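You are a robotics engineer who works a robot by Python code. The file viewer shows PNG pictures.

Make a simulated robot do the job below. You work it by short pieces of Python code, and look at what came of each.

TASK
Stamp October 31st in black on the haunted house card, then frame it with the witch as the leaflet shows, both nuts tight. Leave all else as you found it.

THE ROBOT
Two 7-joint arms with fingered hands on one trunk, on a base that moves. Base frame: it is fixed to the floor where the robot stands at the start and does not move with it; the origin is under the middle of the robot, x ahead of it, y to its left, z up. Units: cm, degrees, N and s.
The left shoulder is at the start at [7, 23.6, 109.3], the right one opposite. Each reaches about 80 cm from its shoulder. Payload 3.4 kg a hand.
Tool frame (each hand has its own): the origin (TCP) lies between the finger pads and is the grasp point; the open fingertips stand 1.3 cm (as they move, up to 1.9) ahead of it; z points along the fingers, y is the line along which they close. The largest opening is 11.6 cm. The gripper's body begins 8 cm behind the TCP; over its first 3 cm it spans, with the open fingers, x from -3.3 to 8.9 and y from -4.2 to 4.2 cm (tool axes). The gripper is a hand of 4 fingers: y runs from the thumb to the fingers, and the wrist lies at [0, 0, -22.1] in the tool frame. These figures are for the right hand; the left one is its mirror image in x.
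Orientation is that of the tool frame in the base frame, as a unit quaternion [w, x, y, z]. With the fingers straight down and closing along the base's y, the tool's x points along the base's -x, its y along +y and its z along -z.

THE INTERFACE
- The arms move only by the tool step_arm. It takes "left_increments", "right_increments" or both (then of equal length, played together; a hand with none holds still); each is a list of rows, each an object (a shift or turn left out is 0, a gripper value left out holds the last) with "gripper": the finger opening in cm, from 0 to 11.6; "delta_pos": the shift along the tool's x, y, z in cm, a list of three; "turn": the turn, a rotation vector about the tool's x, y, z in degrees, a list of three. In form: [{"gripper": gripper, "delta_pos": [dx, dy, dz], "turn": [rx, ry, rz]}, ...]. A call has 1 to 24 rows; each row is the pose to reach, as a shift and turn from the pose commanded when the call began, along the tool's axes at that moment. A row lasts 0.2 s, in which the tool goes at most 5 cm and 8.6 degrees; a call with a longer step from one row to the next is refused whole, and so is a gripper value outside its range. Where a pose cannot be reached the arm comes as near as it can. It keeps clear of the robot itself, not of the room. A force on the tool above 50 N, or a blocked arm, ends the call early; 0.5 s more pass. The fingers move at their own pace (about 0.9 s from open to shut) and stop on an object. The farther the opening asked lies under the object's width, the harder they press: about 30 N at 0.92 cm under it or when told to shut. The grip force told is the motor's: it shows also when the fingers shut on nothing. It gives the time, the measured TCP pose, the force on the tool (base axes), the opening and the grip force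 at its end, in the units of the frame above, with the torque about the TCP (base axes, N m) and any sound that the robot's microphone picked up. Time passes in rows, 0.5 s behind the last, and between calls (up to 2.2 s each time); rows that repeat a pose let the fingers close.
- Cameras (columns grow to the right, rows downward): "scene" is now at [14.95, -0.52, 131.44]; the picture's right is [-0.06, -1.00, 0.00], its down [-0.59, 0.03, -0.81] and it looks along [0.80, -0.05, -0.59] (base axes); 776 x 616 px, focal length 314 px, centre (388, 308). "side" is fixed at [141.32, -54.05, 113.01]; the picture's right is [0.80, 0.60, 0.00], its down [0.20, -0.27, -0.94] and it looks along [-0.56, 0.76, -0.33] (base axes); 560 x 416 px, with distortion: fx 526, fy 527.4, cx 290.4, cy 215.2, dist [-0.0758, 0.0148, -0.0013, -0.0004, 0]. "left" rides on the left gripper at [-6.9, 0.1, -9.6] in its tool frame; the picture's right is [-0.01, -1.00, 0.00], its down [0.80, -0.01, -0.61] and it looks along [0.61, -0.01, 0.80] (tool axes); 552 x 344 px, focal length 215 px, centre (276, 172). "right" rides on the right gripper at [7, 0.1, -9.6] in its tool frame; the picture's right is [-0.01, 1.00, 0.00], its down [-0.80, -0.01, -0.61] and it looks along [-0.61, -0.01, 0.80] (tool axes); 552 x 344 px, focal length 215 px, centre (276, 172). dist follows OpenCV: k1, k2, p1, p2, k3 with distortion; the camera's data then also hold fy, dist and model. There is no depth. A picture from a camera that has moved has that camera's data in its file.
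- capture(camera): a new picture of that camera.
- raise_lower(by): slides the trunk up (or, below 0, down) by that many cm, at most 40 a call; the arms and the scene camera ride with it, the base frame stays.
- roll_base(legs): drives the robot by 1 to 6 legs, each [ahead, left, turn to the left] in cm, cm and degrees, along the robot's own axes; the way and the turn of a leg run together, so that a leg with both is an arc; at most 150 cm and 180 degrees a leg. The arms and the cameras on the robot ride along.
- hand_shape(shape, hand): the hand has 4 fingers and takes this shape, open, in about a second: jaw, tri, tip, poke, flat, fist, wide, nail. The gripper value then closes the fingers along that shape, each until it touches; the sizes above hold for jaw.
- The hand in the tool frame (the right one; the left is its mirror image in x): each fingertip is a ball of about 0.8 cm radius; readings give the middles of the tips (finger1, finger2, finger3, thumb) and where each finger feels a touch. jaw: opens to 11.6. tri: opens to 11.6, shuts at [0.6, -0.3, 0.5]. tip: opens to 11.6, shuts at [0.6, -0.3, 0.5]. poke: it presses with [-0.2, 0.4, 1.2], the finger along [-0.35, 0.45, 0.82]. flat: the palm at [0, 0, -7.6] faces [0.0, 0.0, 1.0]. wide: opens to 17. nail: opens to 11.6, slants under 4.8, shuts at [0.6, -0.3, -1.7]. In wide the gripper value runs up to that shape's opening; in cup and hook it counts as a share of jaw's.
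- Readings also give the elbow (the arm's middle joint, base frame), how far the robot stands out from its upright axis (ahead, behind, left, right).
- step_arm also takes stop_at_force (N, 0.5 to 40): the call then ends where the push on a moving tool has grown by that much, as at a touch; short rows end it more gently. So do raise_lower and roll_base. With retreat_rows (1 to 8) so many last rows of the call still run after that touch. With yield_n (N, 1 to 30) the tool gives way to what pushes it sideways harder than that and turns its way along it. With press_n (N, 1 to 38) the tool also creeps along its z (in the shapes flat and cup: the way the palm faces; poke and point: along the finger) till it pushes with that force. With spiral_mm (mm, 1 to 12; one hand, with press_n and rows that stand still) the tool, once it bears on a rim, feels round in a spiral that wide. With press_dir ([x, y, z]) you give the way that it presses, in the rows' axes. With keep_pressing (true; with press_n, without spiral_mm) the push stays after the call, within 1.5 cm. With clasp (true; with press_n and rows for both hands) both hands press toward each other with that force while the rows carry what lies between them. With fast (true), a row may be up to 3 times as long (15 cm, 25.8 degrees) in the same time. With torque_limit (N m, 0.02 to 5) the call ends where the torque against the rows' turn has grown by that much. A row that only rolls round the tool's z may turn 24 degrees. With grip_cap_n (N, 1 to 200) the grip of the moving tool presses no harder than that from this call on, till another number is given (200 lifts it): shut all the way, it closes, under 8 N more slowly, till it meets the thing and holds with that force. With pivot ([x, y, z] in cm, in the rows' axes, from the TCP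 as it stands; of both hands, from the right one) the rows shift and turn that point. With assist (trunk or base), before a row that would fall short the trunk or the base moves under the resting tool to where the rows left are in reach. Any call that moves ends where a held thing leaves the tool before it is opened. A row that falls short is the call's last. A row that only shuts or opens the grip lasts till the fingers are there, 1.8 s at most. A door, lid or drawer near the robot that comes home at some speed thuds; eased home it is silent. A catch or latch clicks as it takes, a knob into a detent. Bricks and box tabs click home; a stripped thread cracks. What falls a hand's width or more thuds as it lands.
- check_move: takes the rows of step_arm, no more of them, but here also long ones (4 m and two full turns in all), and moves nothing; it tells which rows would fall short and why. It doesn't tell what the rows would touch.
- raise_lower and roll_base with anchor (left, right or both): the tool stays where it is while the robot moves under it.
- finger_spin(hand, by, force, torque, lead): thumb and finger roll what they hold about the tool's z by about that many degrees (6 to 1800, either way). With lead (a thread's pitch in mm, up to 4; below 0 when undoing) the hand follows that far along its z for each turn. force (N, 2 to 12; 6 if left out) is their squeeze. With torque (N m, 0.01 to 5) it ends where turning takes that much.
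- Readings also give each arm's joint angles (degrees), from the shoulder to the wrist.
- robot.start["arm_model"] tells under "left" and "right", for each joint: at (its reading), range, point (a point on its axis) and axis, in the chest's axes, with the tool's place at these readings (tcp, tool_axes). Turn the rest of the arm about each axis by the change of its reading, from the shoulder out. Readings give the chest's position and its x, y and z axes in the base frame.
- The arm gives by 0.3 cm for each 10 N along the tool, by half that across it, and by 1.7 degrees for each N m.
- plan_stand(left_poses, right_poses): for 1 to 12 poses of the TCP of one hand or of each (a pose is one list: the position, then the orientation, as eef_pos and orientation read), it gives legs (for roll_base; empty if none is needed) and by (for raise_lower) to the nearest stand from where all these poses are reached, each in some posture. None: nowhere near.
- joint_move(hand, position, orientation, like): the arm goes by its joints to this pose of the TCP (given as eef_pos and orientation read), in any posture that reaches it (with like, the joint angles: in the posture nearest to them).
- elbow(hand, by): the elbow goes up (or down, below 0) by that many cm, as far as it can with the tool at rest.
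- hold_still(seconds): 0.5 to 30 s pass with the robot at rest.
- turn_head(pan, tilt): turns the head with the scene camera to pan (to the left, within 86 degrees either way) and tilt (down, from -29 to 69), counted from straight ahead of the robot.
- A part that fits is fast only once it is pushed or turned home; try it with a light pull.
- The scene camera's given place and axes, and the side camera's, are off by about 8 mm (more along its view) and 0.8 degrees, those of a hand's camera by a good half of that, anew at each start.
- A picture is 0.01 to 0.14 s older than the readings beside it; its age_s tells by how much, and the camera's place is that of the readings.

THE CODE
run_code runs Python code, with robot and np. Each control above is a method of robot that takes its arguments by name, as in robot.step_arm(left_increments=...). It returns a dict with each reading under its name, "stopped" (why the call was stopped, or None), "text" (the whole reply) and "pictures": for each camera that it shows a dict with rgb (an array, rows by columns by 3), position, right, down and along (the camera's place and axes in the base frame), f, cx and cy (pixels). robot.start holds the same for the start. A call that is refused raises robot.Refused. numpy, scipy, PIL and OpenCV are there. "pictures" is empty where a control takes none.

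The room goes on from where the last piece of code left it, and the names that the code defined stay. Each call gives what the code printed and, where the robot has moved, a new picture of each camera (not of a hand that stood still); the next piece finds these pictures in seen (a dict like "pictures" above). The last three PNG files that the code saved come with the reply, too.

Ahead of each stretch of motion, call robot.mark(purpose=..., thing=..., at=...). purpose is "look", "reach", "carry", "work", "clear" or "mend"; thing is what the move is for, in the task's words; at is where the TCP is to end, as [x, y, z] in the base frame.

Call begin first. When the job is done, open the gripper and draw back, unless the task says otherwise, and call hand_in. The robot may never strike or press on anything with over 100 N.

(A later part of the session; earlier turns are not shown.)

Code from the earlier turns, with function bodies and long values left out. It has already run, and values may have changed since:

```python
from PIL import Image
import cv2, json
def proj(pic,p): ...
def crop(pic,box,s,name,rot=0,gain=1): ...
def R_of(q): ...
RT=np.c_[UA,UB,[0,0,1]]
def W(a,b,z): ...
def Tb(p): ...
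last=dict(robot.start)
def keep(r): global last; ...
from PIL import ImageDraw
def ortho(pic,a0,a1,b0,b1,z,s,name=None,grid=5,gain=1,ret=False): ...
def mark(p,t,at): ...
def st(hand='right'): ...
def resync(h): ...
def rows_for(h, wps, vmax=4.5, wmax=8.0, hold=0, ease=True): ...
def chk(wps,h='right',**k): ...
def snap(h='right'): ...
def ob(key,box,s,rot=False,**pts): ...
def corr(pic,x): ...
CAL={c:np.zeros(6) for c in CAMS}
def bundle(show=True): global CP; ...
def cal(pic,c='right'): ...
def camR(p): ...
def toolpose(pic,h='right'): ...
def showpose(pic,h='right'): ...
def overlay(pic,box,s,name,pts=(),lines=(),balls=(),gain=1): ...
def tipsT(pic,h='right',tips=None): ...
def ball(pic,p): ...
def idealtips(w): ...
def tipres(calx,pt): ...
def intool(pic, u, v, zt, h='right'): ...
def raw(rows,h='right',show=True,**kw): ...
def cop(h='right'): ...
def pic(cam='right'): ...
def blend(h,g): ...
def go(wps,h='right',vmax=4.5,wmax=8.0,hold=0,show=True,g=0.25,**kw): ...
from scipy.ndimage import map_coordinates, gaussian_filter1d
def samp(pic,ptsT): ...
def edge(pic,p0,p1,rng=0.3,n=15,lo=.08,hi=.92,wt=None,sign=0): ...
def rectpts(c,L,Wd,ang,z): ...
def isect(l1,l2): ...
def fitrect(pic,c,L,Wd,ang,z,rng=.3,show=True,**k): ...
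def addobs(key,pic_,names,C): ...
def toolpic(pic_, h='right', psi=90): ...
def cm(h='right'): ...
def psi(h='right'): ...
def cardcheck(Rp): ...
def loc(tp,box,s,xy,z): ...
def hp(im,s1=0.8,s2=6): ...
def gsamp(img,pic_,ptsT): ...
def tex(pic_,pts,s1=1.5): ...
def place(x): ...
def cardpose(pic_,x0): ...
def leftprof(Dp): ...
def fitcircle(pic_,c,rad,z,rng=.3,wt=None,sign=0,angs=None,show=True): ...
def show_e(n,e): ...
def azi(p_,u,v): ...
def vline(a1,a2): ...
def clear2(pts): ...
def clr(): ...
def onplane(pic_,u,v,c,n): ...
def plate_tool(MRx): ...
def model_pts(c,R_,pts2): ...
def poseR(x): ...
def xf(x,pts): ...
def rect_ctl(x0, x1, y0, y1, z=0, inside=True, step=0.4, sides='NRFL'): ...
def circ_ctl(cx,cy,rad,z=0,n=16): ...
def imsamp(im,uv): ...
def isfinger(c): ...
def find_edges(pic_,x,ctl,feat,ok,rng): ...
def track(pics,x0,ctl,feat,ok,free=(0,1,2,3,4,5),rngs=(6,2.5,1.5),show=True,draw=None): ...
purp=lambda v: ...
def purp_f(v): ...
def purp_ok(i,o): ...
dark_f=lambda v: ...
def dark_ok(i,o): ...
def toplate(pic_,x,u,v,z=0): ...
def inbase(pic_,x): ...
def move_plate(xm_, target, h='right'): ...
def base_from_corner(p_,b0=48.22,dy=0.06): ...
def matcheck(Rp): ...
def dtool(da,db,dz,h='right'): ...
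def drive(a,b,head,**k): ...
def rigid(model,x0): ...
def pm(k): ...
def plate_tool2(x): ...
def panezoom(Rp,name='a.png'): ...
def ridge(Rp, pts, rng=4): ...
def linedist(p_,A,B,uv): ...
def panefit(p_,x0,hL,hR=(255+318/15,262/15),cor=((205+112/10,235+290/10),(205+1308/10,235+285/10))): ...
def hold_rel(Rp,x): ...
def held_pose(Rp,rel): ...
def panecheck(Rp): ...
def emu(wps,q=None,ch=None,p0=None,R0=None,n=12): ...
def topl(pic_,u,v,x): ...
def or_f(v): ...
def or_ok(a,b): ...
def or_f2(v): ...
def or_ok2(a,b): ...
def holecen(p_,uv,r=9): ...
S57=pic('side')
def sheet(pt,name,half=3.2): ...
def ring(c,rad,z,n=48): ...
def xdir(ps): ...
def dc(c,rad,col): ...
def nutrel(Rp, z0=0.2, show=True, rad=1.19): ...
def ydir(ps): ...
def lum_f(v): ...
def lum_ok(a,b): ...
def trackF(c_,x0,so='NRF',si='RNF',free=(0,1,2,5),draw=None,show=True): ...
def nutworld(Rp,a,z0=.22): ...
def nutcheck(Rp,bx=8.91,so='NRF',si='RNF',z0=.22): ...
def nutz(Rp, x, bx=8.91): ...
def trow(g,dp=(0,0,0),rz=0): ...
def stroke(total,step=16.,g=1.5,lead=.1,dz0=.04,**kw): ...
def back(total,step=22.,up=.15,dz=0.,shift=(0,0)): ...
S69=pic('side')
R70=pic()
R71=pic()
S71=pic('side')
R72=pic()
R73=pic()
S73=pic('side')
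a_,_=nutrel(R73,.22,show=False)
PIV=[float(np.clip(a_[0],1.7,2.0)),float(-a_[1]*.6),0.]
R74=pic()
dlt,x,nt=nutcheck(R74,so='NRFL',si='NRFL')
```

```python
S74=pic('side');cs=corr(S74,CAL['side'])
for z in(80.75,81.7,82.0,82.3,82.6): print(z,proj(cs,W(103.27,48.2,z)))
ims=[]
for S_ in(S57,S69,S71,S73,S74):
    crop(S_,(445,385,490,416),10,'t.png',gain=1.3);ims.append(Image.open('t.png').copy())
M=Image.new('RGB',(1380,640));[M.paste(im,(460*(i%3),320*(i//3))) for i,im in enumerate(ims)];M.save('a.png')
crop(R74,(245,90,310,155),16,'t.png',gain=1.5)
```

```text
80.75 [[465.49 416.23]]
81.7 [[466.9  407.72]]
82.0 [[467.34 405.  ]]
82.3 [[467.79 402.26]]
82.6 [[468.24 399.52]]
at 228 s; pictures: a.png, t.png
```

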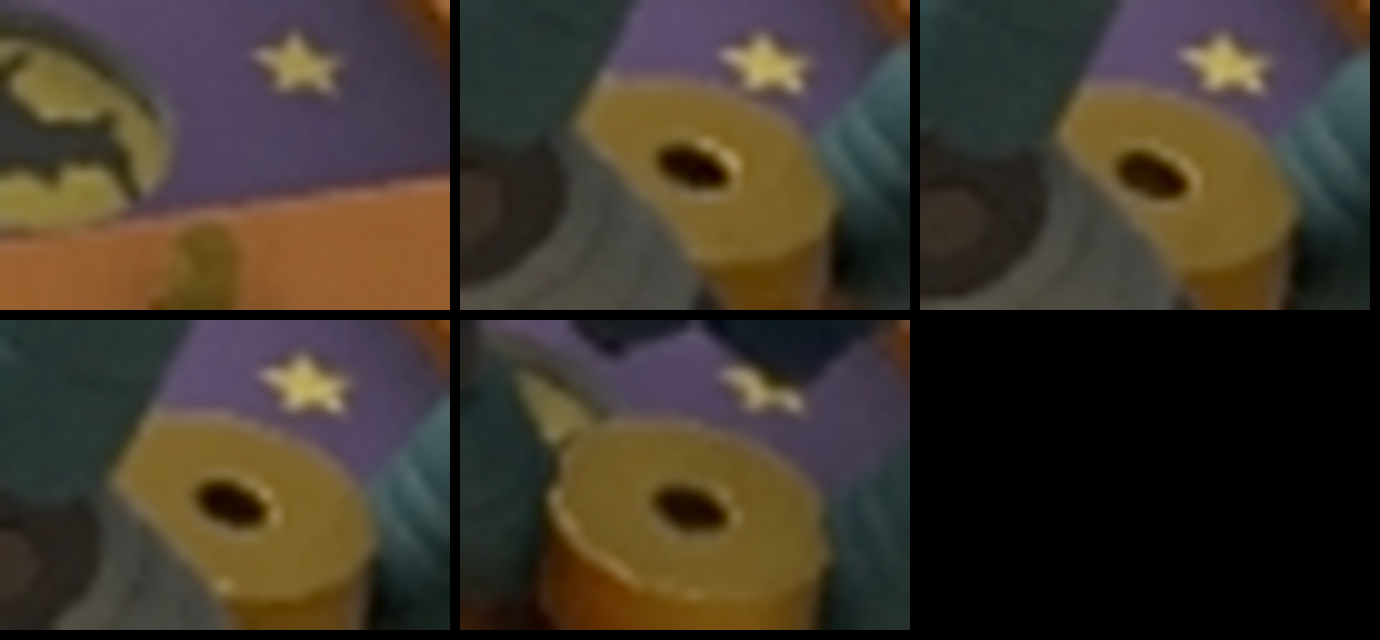

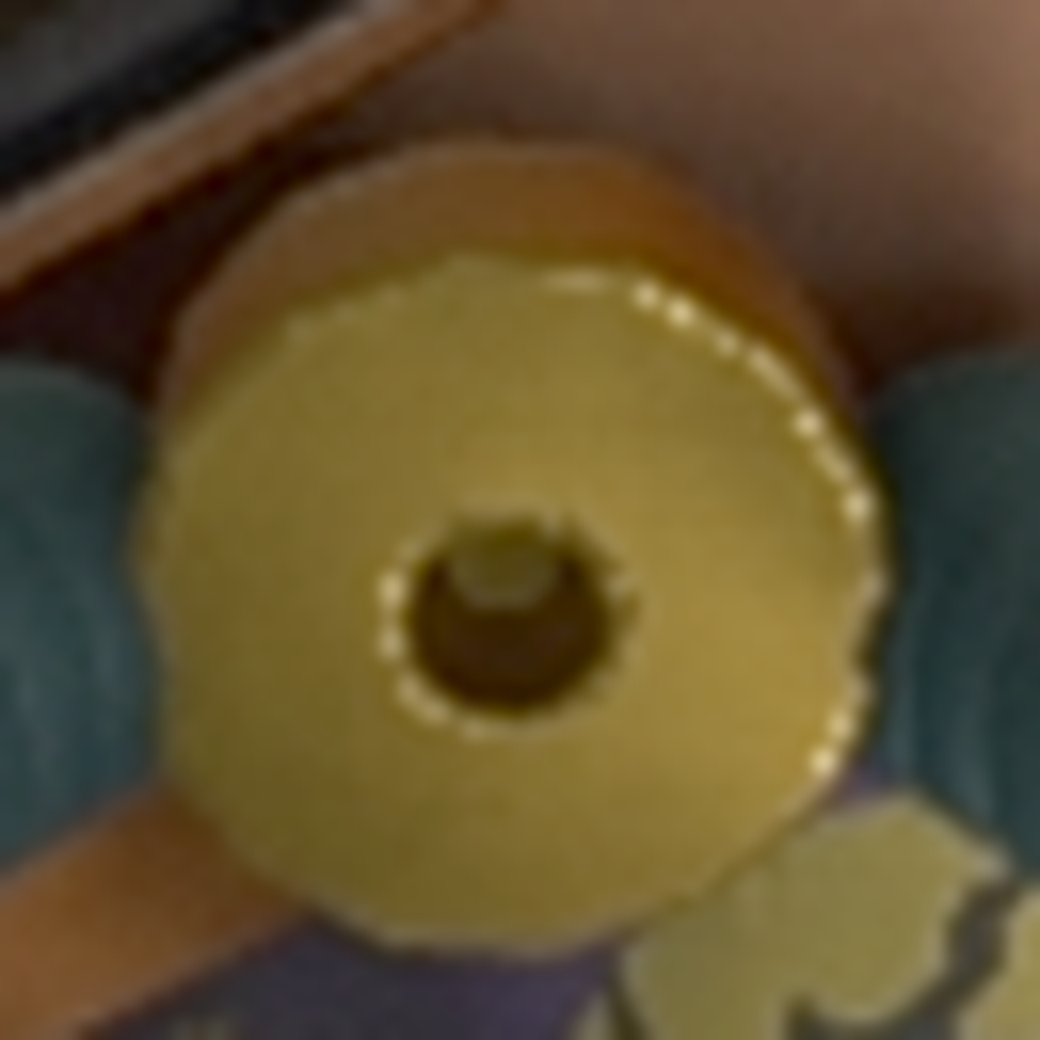

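```python
r=stroke(108,step=8.4,torque_limit=.1,dz0=0.0,lead=.05)
R75=pic();dlt,x,nt=nutcheck(R75,so='NRFL',si='NRFL')
if not r['stopped']:
    r=back(310,dz=.0)
    R76=pic();S76=pic('side');dlt,x,nt=nutcheck(R76,so='NRFL',si='NRFL')
    crop(S76,(430,370,510,416),14,'a.png',gain=1.3)
    a_,_=nutrel(R76,.15,show=False)
    PIV=[float(np.clip(a_[0],1.7,2.0)),float(-a_[1]*.6),0.];print(PIV)
    r=stroke(200,step=8.4,torque_limit=.1,dz0=0.0,lead=.05)
    R77=pic();dlt,x,nt=nutcheck(R77,so='NRFL',si='NRFL')
```

```text
right t 231.5 tcp [104.62  49.84  82.1 ] psi,tilts [-46.08  -0.11  -0.46] w 1.85 grip 9.8 F [3.27 0.45 2.1 ] T [0.02 0.07 0.09] 
   elbow [107.15  27.45 124.79] q [ 44.9  56.4 -85.8  55.4 -91.1  48.7 149. ] chest [ 68.51  -2.77 136.79] stopped None
  extra {'right_touch': [[1.74, 1.35, 0.72], None, None, [1.85, -1.34, 0.53]]}
front [94.19 48.21 80.69 -0.01  0.04  0.13] n 132 inl 110 mad 0.02
nut in tool [1.91 0.08 0.34] top [103.1   48.32  81.94] bolt tip [103.1   48.25  81.6 ] bolt-nut [-0.01 -0.06  0.96]
right t 236.8 tcp [105.39  48.36  82.11] psi,tilts [-96.54  -0.31   0.14] w 1.7 grip 9.5 F [2.31 3.24 0.7 ] T [ 0.04 -0.   -0.09] 
   elbow [108.45  26.34 125.67] q [  46.    60.3  -89.8   61.   -90.8   46.4 -157.9] chest [ 68.68  -2.7  136.68] stopped None
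  extra {'right_mean force': [2.75, 0.79, 0.82], 'right_touch': [[2.11, 1.28, 0.57], None, None, [2.1, -0.8, 0.27]]}
front [  142.46 -2393.2     91.03    -0.01     0.04    73.29] n 0 inl 0 mad nan
nut in tool [ 1.93 -0.11  0.45] top [103.46  48.74  81.95] bolt tip [  145.   -2384.66    91.94] bolt-nut [   41.54 -2433.38    11.29]
[1.9640291899830602, 0.07549104880207509, 0.0]
right t 239.8 tcp [103.02  46.31  82.18] psi,tilts [-176.18   -0.45    0.68] w 1.43 grip 3.0 F [-1.83 -1.85  1.6 ] T [0.01 0.01 0.13] 
   elbow [108.91  25.81 126.34] q [ 45.6  62.3 -91.2  69.  -95.5  45.1 -70.3] chest [ 68.49  -2.89 136.87] stopped stopped in row 11 (right hand): the torque grew by the amount asked; the commanded pose is now the measured one
  extra {'right_touch': [[1.99, 0.87, 0.44], None, None, [2.1, -1.12, 0.55]], 'stopped in row 11 (right hand)': 'the torque grew by the amount asked; the commanded pose is now the measured one'}
front [93.86 48.32 80.79 -0.01  0.04  3.68] n 143 inl 121 mad 0.10
nut in tool [1.91 0.1  0.46] top [102.82  48.07  82.05] bolt tip [102.75  48.91  81.7 ] bolt-nut [-0.07  0.85  0.95]
at 240 s; pictures: scene, right, side, a.png
```

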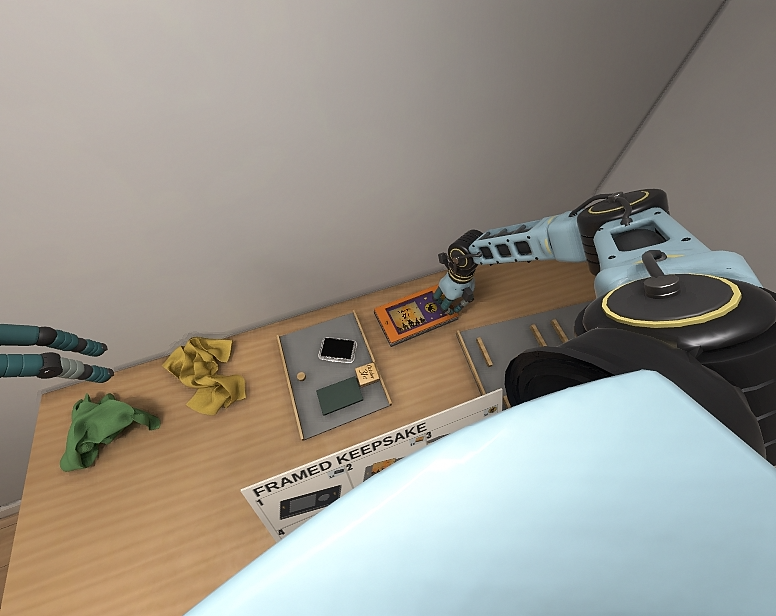

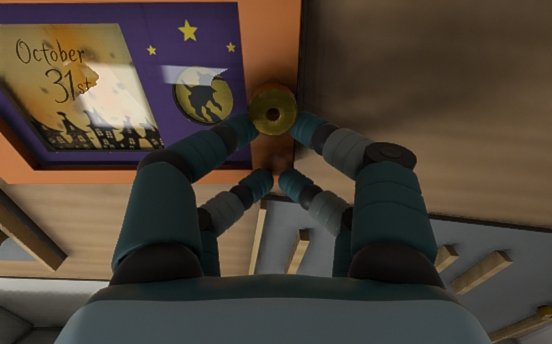

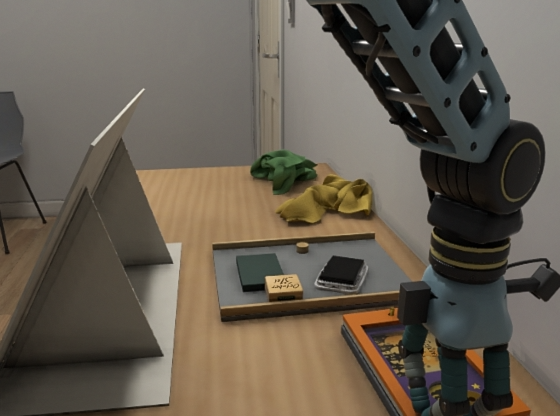

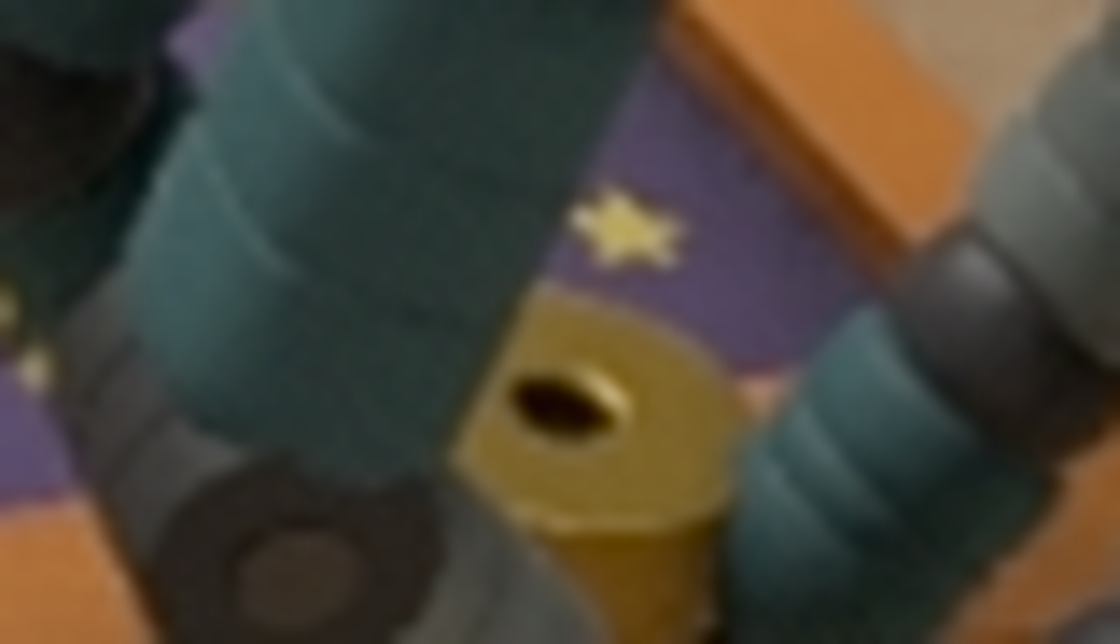

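```python
x77=trackF(cal(R77),[93.86,48.32,80.79,0,0,3.68],so='NRFL',si='NRFL',draw='a.png')
for x0 in ([93.4,48.3,80.75,0,0,1],[93.5,48.3,80.75,0,0,2.5]):
    x76=trackF(cal(R76),x0,so='NRF',si='RNF')
def nutin(Rp,x0=1.9,z0=.15,y0=0):
    tp=toolpic(Rp);best=None
    # darkest blob = bore
    im=ortho(tp,0,4,-1.5,1.5,-z0,40,ret=True).astype(float);g=im.sum(2)
    yel=(im[...,0]>im[...,2]*1.6)&(im[...,1]>im[...,0]*.72)
    sc=cv2.GaussianBlur(g,(0,0),22)-cv2.GaussianBlur(g,(0,0),8);sc*=cv2.GaussianBlur(yel.astype(float),(0,0),22)
    j,i=np.unravel_index(sc.argmax(),sc.shape)
    return fitcircle(tp,(i/40,1.5-j/40),.36,-z0,rng=.2,show=False)
for R_ in(R75,R76,R77): print(nutin(R_))
ims=[]
for R_ in(R75,R76,R77):
    crop(R_,(206,50,346,200),3.3,'t.png',gain=1.4);ims.append(Image.open('t.png').copy())
M=Image.new('RGB',(1400,500));[M.paste(im,(466*i,0)) for i,im in enumerate(ims)];M.save('t.png')
```

```text
front [93.86 48.33 80.8   0.    0.    3.71] n 142 inl 119 mad 0.10
front [93.71 48.38 80.53  0.    0.    2.28] n 86 inl 56 mad 0.37
front [93.74 48.39 80.71  0.    0.    3.13] n 111 inl 100 mad 0.08
[1.94 0.08 0.34]
[ 2.74 -0.22  0.36]
[2.72 0.11 0.35]
at 240 s; pictures: a.png, t.png
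```

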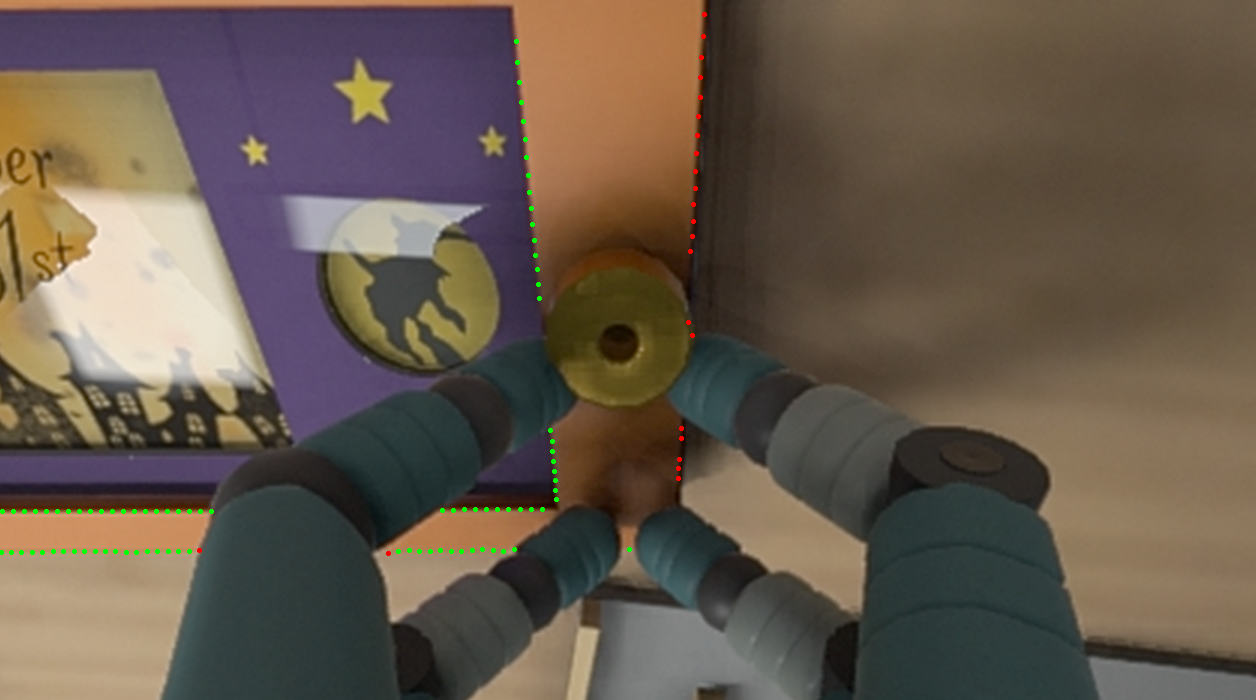

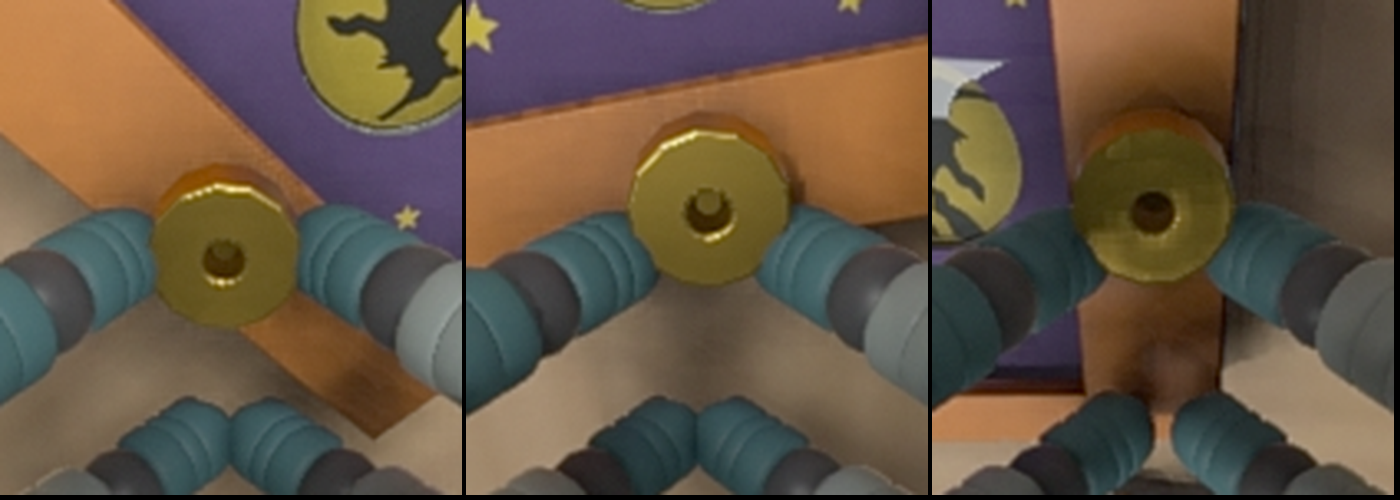

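```python
mark('mend','brass nut 1',Tb(last['right_eef_pos'])+.83*xdir(184)+[0,0,.13])
r=raw([trow(3.0,(0,0,-.15)),trow(3.2,(.4,-.05,-.2)),trow(3.0,(.8,-.08,-.15)),trow(2.8,(.8,-.08,-.13))])
xF2=x77.copy()
def state(Rp,x0,so='NRFL',si='NRFL'):
    x=trackF(cal(Rp),x0,so=so,si=si);a=nutin(Rp);print('  nut in tool',a[0].round(2),-a[1].round(2),'tcp above front %.2f'%(Tb(toolpose(Rp)[0])[2]-x[2]));return x,a
R78=pic();xF2,a_=state(R78,xF2)
```

```text
right t 241.2 tcp [103.02  46.96  82.4 ] psi,tilts [-176.07   -0.25    0.52] w 2.83 grip 0.1 F [-0.28  0.01 -1.  ] T [-0.01  0.03  0.  ] 
   elbow [108.79  25.89 125.89] q [ 46.1  61.3 -90.8  67.2 -94.9  46.  -71.6] chest [ 68.5   -2.85 136.91] stopped None
front [93.7  48.37 80.81  0.    0.    3.65] n 204 inl 173 mad 0.10
  nut in tool 2.03 -0.17 tcp above front 1.65
at 241 s; pictures: scene, right, side
```

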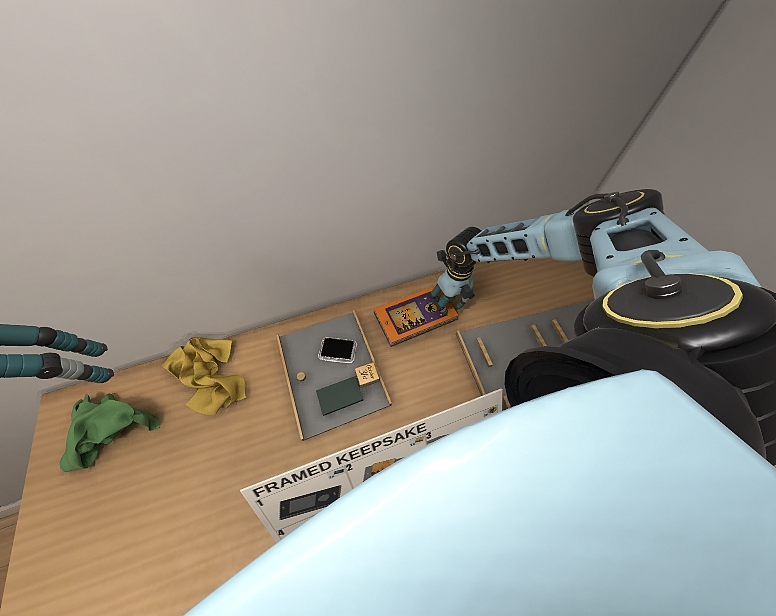

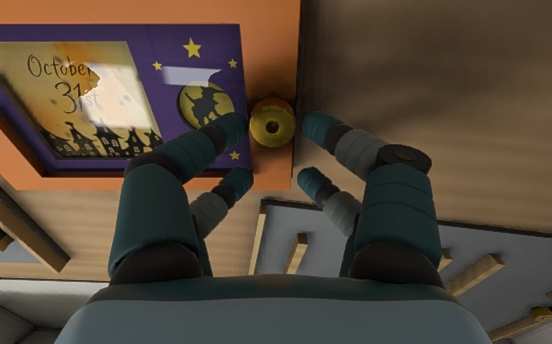

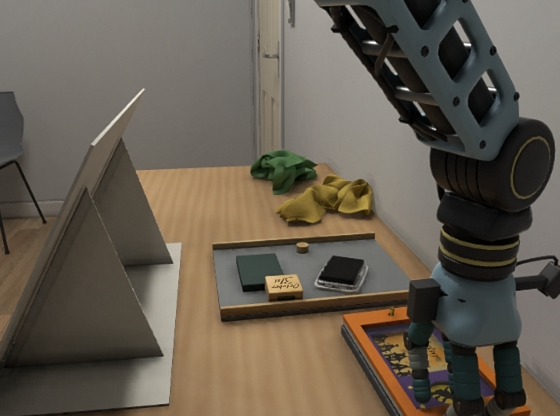

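```python
mark('work','brass nut 1',Tb(last['right_eef_pos']))
r=raw([trow(2.2,(.07,-.12,.04)),trow(1.5,(.07,-.12,.04)),trow(1.5,(.07,-.12,.04))],grip_cap_n=10)
R79=pic();xF2,a_=state(R79,xF2)
if abs(a_[0]-1.93)<.25 and abs(a_[1])<.2:
    PIV=[float(a_[0]-.04),float(-a_[1]*.6),0.];print(PIV)
    r=stroke(200,step=8.4,torque_limit=.1,dz0=0.0,lead=.0)
    R80=pic();xF2,a_=state(R80,xF2)
```

```text
right t 242.5 tcp [102.9   47.13  82.18] psi,tilts [-176.18   -0.25    0.52] w 1.94 grip 9.5 F [ 1.25 -0.75 -0.3 ] T [ 0.01  0.01 -0.01] 
   elbow [108.66  26.33 125.88] q [ 46.   60.9 -90.8  66.8 -94.9  46.  -71.5] chest [ 68.52  -2.84 136.91] stopped None
  extra {'right_mean force': [0.62, -1.1, 0.3], 'right_touch': [[2.0, 1.19, 0.33], None, None, [1.77, -1.33, 0.4]]}
front [93.71 48.38 80.75  0.    0.    3.56] n 181 inl 158 mad 0.11
  nut in tool 1.89 -0.05 tcp above front 1.52
[1.8459496611461452, -0.032649414751414134, 0.0]
right t 248.8 tcp [103.23  50.66  82.21] psi,tilts [-15.9    0.15  -0.55] w 1.87 grip 10.0 F [0.05 1.41 0.  ] T [-0.04 -0.01  0.06] 
   elbow [106.39  27.74 124.09] q [ 45.4  53.9 -84.4  53.7 -92.6  50.2 119.6] chest [ 68.58  -2.76 137.01] stopped None
  extra {'right_touch': [[1.8, 1.13, 0.44], None, None, [1.79, -1.27, 0.41]]}
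front [93.66 48.41 80.71  0.    0.    3.45] n 131 inl 112 mad 0.09
  nut in tool 1.85 -0.05 tcp above front 1.51
at 249 s; pictures: scene, right, side
```

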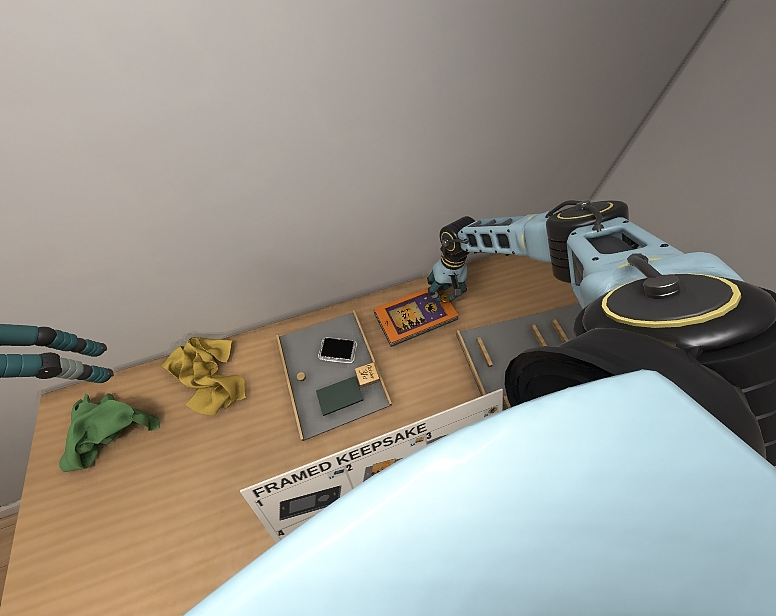

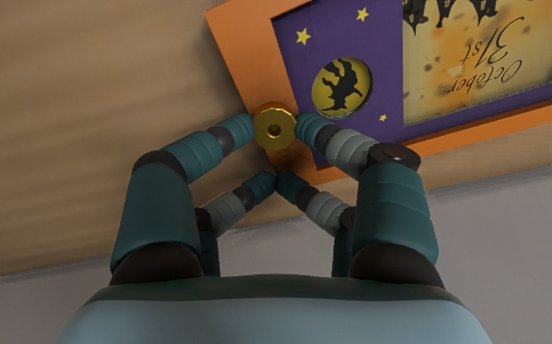

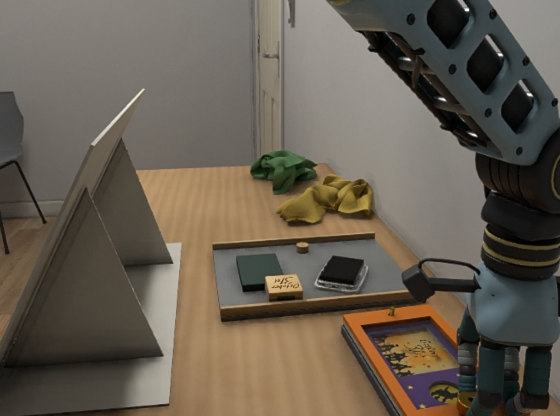

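```python
def facets(Rp,z0=.15):
    a=nutin(Rp);tp=toolpic(Rp)
    angs=np.radians(np.r_[115:246:1.5]);ds=np.linspace(1.0,1.45,46)
    U=np.c_[np.cos(angs),np.sin(angs),0*angs];Pp=np.array([a[0],a[1],-z0])+U[:,None,:]*ds[None,:,None]
    v=samp(tp,Pp.reshape(-1,3)).reshape(len(angs),46,3);y=v[...,0]+v[...,1]-2*v[...,2]
    g=np.linalg.norm(gaussian_filter1d(v,2,axis=1,order=1),axis=2);k=g[:,4:-4].argmax(1)+4;rr=ds[k]
    A=np.c_[np.ones(len(angs)),np.cos(angs),np.sin(angs),np.cos(16*angs),np.sin(16*angs)];s=np.linalg.lstsq(A,rr,rcond=None)[0]
    return np.degrees(np.arctan2(s[4],s[3]))/16%22.5,np.hypot(s[3],s[4])
ims=[]
for nm in('R69','R70','R71','R72','R73','R74','R75','R78','R79','R80'):
    R_=globals()[nm];a=nutin(R_)
    im=ortho(toolpic(R_),a[0]-1.6,a[0]+1.9,a[1]-1.75,a[1]+1.75,-.15,100,grid=0,gain=1.5);ImageDraw.Draw(im).text((3,3),nm,fill=(255,0,0));ims.append(im)
    print(nm,np.round(facets(R_),3))
M=Image.new('RGB',(1400,1050));[M.paste(im,(350*(i%4),350*(i//4))) for i,im in enumerate(ims)];M.save('a.png')
r=keep(robot.hold_still(seconds=.5)) if False else None
print({k:v for k,v in last.items() if k in('right_torque','right_wrist_force')})
```

```text
R69 [14.04  0.01]
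R70 [5.43 0.01]
R71 [7.81 0.01]
R72 [4.96 0.  ]
R73 [13.72  0.  ]
R74 [16.4  0. ]
R75 [1.95 0.01]
R78 [21.09  0.01]
R79 [18.29  0.01]
R80 [1.2  0.01]
{'right_wrist_force': [1.0, 1.0, 0.0], 'right_torque': [-0.03, 0.02, 0.06]}
at 249 s; pictures: a.png
```

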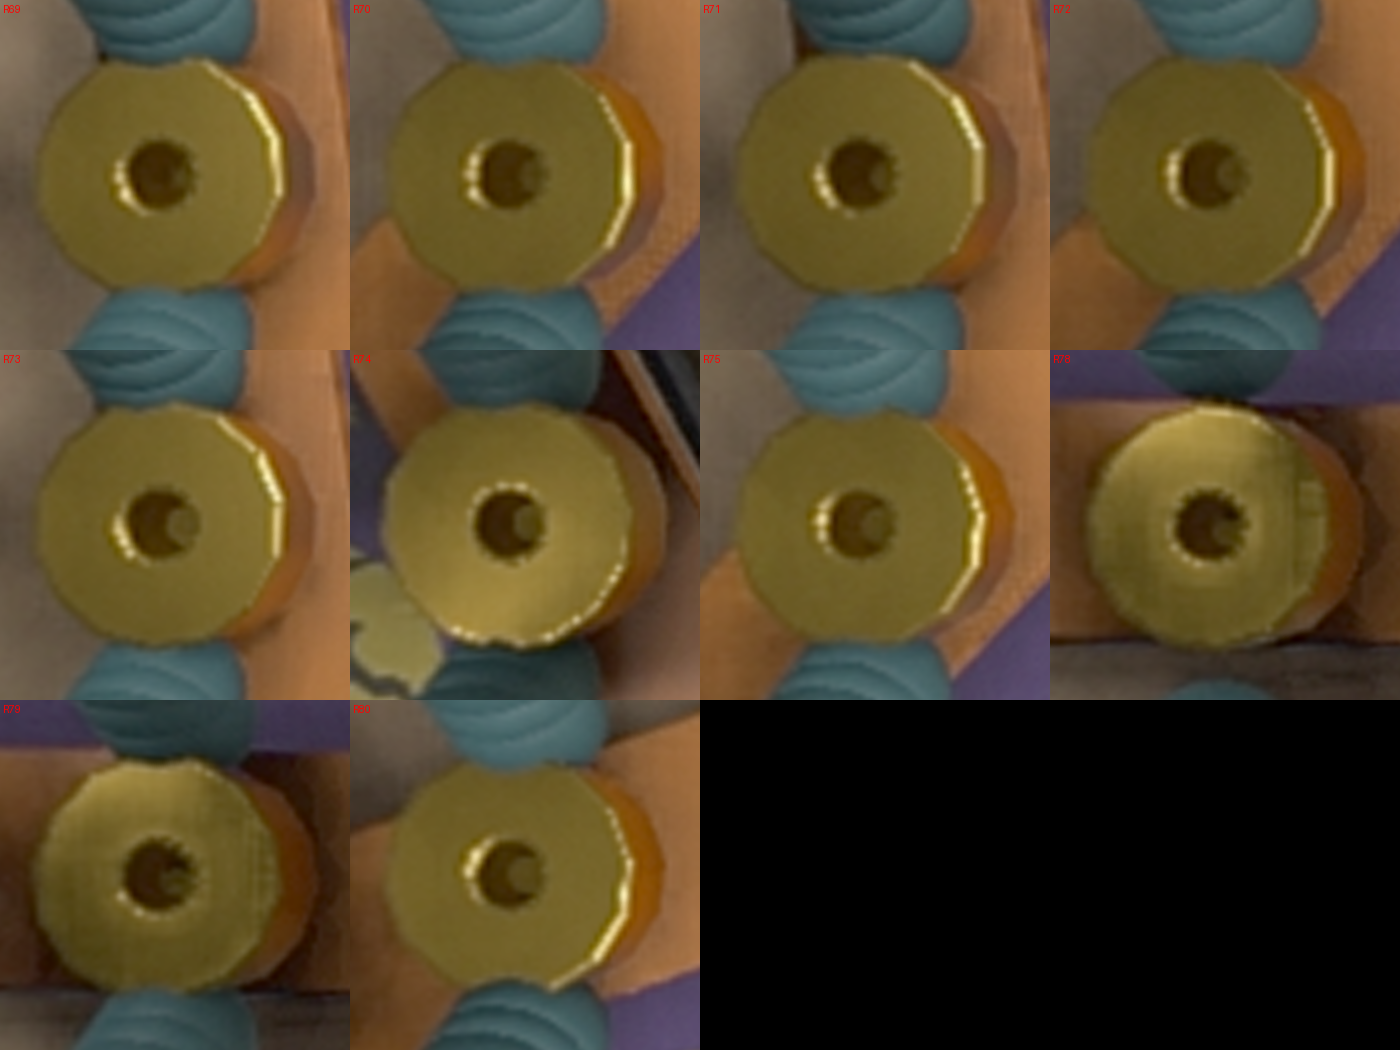

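```python
import matplotlib
matplotlib.use('Agg')
import matplotlib.pyplot as plt
```

```text
Traceback (most recent call last):
  File "code134", line 1, in <module>
    import matplotlib
ModuleNotFoundError: No module named 'matplotlib'
at 249 s; pictures: none, as the robot has not moved
```

```python
def boreprof(Rp,z0=.15):
    a=nutin(Rp);tp=toolpic(Rp);xs=np.arange(-1.5,1.9,.01)
    Pp=np.array([[a[0]+x_,a[1]+dy,-z0] for x_ in xs for dy in(-.05,0,.05)])
    v=samp(tp,Pp).reshape(len(xs),3,3).mean(1);return xs,v,a
def depth(Rp):
    xs,v,a=boreprof(Rp);g=gaussian_filter1d(v[:,1],2,order=1)
    def pk(lo,hi,s):
        m=(xs>lo)&(xs<hi);w=np.clip(s*g[m]-.5*(s*g[m]).max(),0,None);return (w*xs[m]).sum()/w.sum()
    e0=pk(-.5,-.2,-1);e1=pk(-.2,.25,1);return e0,e1,e1-e0,a[0]
M=Image.new('RGB',(1400,1000),'white');d=ImageDraw.Draw(M)
for i,nm in enumerate(('R69','R70','R71','R72','R73','R74','R75','R76','R78','R79','R80')):
    xs,v,a=boreprof(globals()[nm]);m=(xs>-.7)&(xs<.7)
    d.line([(700+x_*950,90*i+120-y*.9) for x_,y in zip(xs[m],v[m,1])],fill=(0,0,0));d.text((5,90*i+60),nm,fill=(255,0,0))
    print(nm,np.round(depth(globals()[nm]),3))
for x_ in np.arange(-.6,.7,.1): d.line([(700+x_*950,0),(700+x_*950,1000)],fill=(200,200,255))
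M.save('a.png')
```

```text
R69 [-0.34  0.13  0.48  1.91]
R70 [-0.32  0.07  0.39  1.92]
R71 [-0.34  0.11  0.46  1.79]
R72 [-0.32  0.06  0.38  1.75]
R73 [-0.35  0.07  0.42  1.98]
R74 [-0.35  0.04  0.39  1.95]
R75 [-0.33  0.01  0.34  1.94]
R76 [-0.36 -0.03  0.33  2.74]
R78 [-0.35  0.03  0.38  2.03]
R79 [-0.36 -0.    0.36  1.89]
R80 [-0.35 -0.02  0.33  1.85]
at 249 s; pictures: a.png
```

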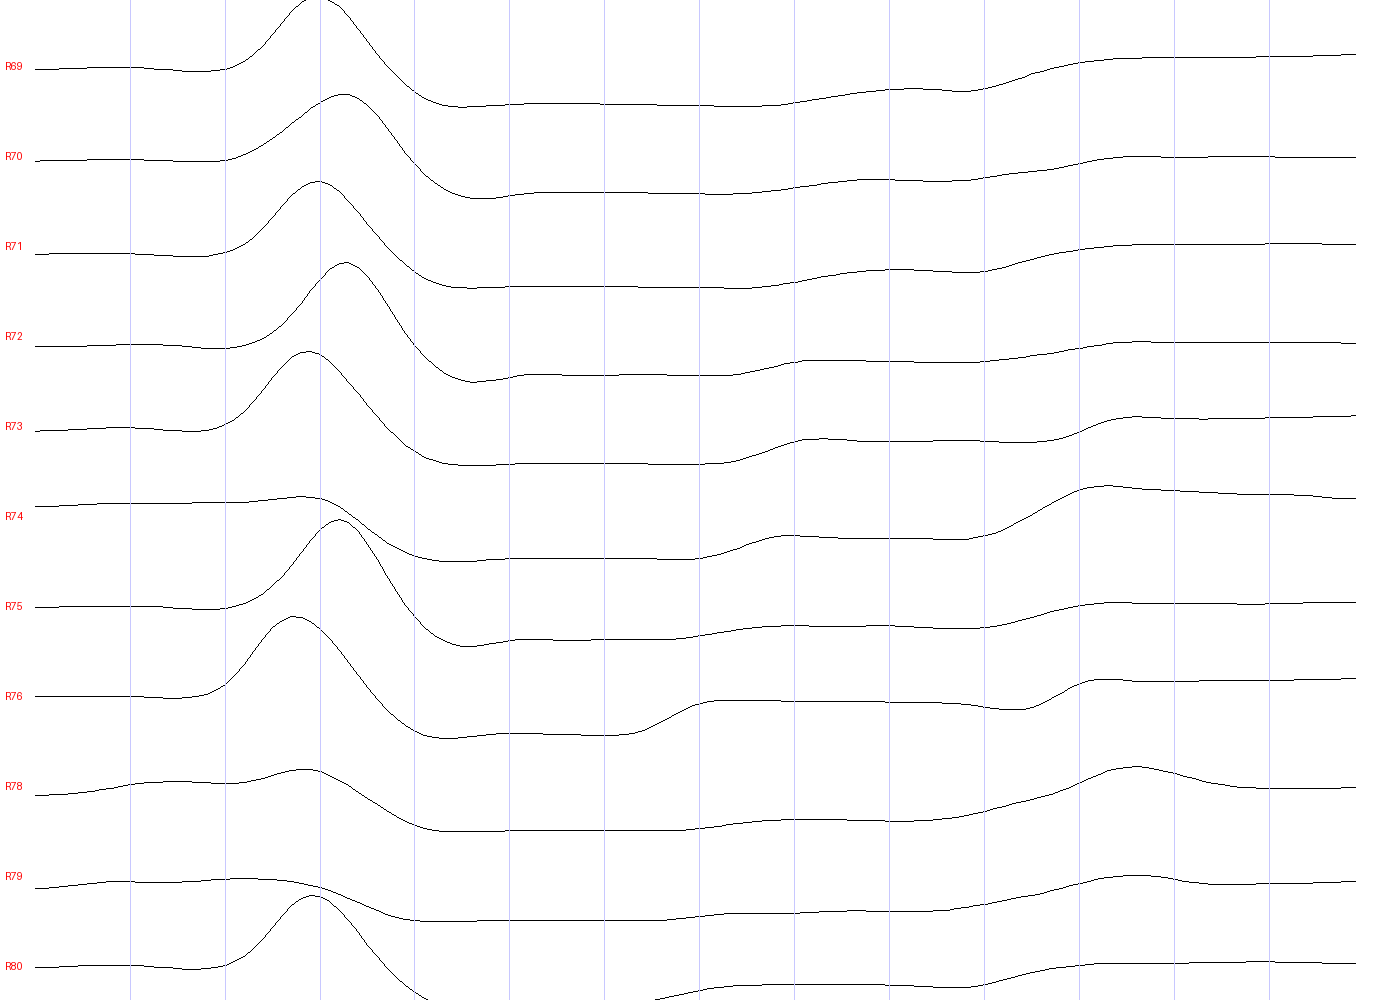

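```python
PIV=[1.82,-.04,0.]
rows=[trow(.5),trow(.5)]+[trow(.5,(0,0,0),t) for t in np.arange(1,12)*4.]
r=raw(rows,pivot=PIV,grip_cap_n=22,torque_limit=.14)
R81=pic();xF2,a_=state(R81,xF2);print(depth(R81))
def tq(h='right'):
    p=np.array(last[h+'_eef_pos']);Rt=R_of(last[h+'_orientation']);F=np.array(last[h+'_wrist_force']);T=np.array(last[h+'_torque'])
    return T[2]-np.cross(Rt@np.array(PIV)/100,F)[2]
print('torque about nut',tq())
ims=[]
for nm in('R80','R81'):
    R_=globals()[nm];a=nutin(R_)
    ims.append(ortho(toolpic(R_),a[0]-1.6,a[0]+1.9,a[1]-1.75,a[1]+1.75,-.15,160,grid=0,gain=1.5))
M=Image.new('RGB',(1120,560));[M.paste(im,(560*i,0)) for i,im in enumerate(ims)];M.save('a.png')
```

```text
right t 252.1 tcp [104.14  49.87  82.13] psi,tilts [-59.74  -0.29  -0.54] w 1.81 grip 22.3 F [-0.38  1.29  0.  ] T [ 0.03 -0.05  0.19] 
   elbow [106.6   26.94 124.53] q [ 43.8  56.2 -83.3  55.8 -92.7  49.6 163.1] chest [ 68.61  -2.72 137.  ] stopped None
  extra {'right_touch': [[1.79, 1.15, 0.44], None, None, [1.79, -1.23, 0.37]]}
front [93.62 48.27 80.68  0.    0.    3.54] n 125 inl 102 mad 0.07
  nut in tool 1.84 -0.06 tcp above front 1.50
(np.float64(-0.3383205601524445), np.float64(-0.019149304326073282), np.float64(0.31917125582637124), np.float64(1.8413579679077567))
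torque about nut 0.21358170178311173
at 252 s; pictures: scene, right, side, a.png
```

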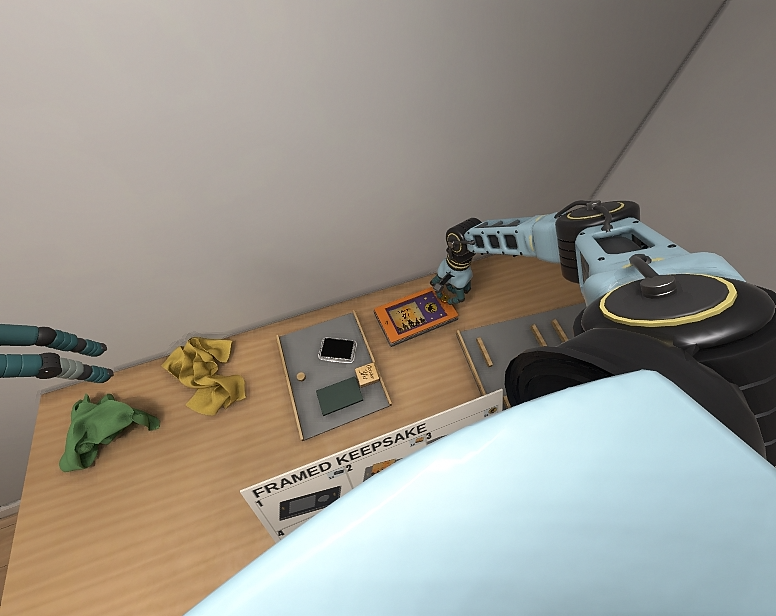

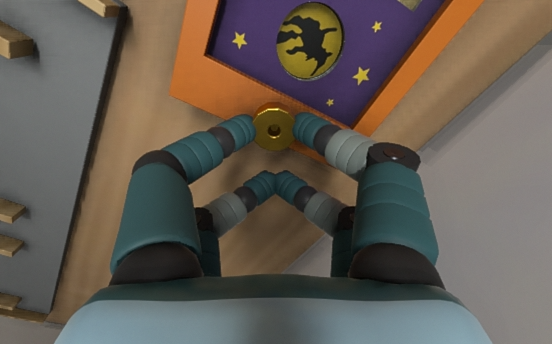

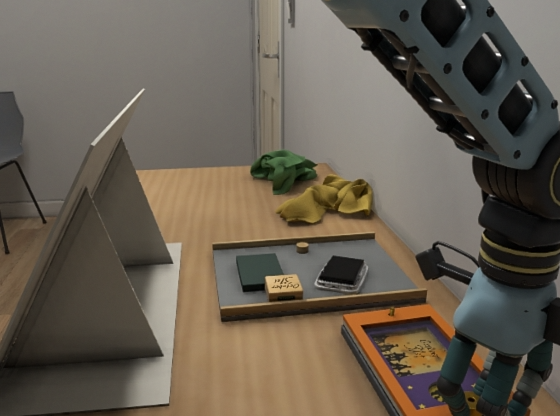

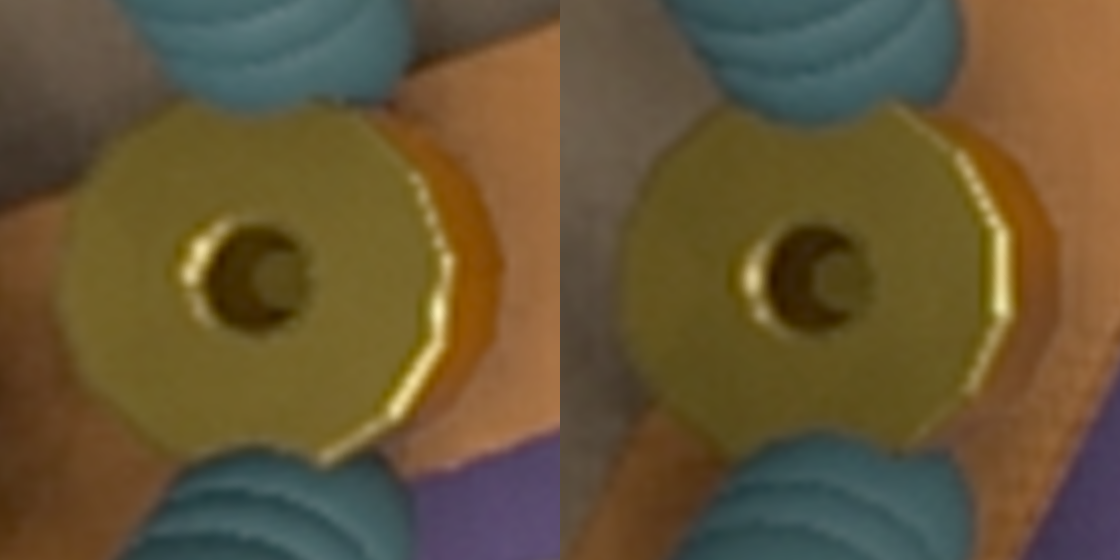

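```python
def phase(Rp,n=12,z0=.15,show=False):
    a=nutin(Rp);tp=toolpic(Rp)
    deg=np.r_[128:233:1.5];angs=np.radians(deg);ds=np.linspace(1.0,1.5,101)
    U=np.c_[np.cos(angs),np.sin(angs),0*angs];Pp=np.array([a[0],a[1],-z0])+U[:,None,:]*ds[None,:,None]
    v=samp(tp,Pp.reshape(-1,3)).reshape(len(angs),101,3)
    g=np.linalg.norm(gaussian_filter1d(v,5,axis=1,order=1),axis=2);g[:,:12]=0;g[:,-12:]=0
    w=np.clip(g-.7*g.max(1,keepdims=True),0,None);rr=(w*ds).sum(1)/w.sum(1)
    best=[]
    for ph in np.arange(0,360/n,.5):
        m=np.cos(np.pi/n)/np.cos((angs-np.radians(ph))%(2*np.pi/n)-np.pi/n)*1.22
        A=np.c_[np.ones(len(angs)),np.cos(angs),np.sin(angs)];res=rr-m;s=np.linalg.lstsq(A,res,rcond=None)[0];best.append((np.mean(np.minimum(np.abs(res-A@s),.03)),ph))
    e,ph=min(best);Rt_=RT.T@toolpose(Rp)[1];az=np.degrees(np.arctan2(Rt_[1,0],Rt_[0,0]))
    return ph,(az+ph),round(e,4),round(max(best)[0],4)
yawF=dict(R69=.2,R70=.2,R71=.2,R72=.2,R73=.2,R74=.2,R75=.15,R76=3.2,R77=3.6,R78=3.6,R79=3.55,R80=3.5,R81=3.5)
for nm,yw in yawF.items():
    ph,ab,e,e2=phase(globals()[nm]);print(nm,'in tool',ph,'vs frame %.1f'%((ab-yw)%30),e,e2,phase(globals()[nm],16)[2])
```

```text
R69 in tool 13.0 vs frame 4.9 0.0164 0.02 0.0159
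R70 in tool 26.0 vs frame 7.7 0.0137 0.0196 0.0156
R71 in tool 7.0 vs frame 28.9 0.0143 0.0183 0.0137
R72 in tool 22.0 vs frame 3.9 0.0155 0.0178 0.0139
R73 in tool 5.0 vs frame 26.5 0.0139 0.0187 0.0138
R74 in tool 9.0 vs frame 10.6 0.0113 0.018 0.0115
R75 in tool 29.0 vs frame 13.0 0.0149 0.0185 0.0138
R76 in tool 19.0 vs frame 9.5 0.0151 0.0197 0.0167
R77 in tool 17.5 vs frame 17.9 0.0084 0.0181 0.0101
R78 in tool 22.5 vs frame 23.1 0.0132 0.0196 0.0134
R79 in tool 28.5 vs frame 29.0 0.0127 0.0154 0.0095
R80 in tool 27.5 vs frame 8.4 0.0159 0.0217 0.0177
R81 in tool 22.5 vs frame 19.6 0.0147 0.0196 0.0131
at 252 s; pictures: none, as the robot has not moved
```

```python
def nutview(Rp,yw,z0=.15,s=120):
    a=nutin(Rp);Rt_=RT.T@toolpose(Rp)[1];az=np.degrees(np.arctan2(Rt_[1,0],Rt_[0,0]))
    im=ortho(toolpic(Rp),a[0]-1.9,a[0]+1.9,a[1]-1.9,a[1]+1.9,-z0,s,ret=True,gain=1.4)
    im=Image.fromarray(im).rotate(az-yw,Image.BICUBIC);d=ImageDraw.Draw(im);c=1.9*s
    for t in np.radians(np.arange(0,360,30)): d.line([(c+1.65*s*np.cos(t),c-1.65*s*np.sin(t)),(c+1.85*s*np.cos(t),c-1.85*s*np.sin(t))],fill=(255,0,0))
    return im
M=Image.new('RGB',(1368,1368))
for i,nm in enumerate(('R73','R74','R75','R76','R77','R78','R79','R80','R81')):
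    im=nutview(globals()[nm],yawF[nm]);ImageDraw.Draw(im).text((3,3),nm,fill=(255,255,255));M.paste(im,(456*(i%3),456*(i//3)))
M.save('a.png')
```

```text
at 252 s; pictures: a.png
```

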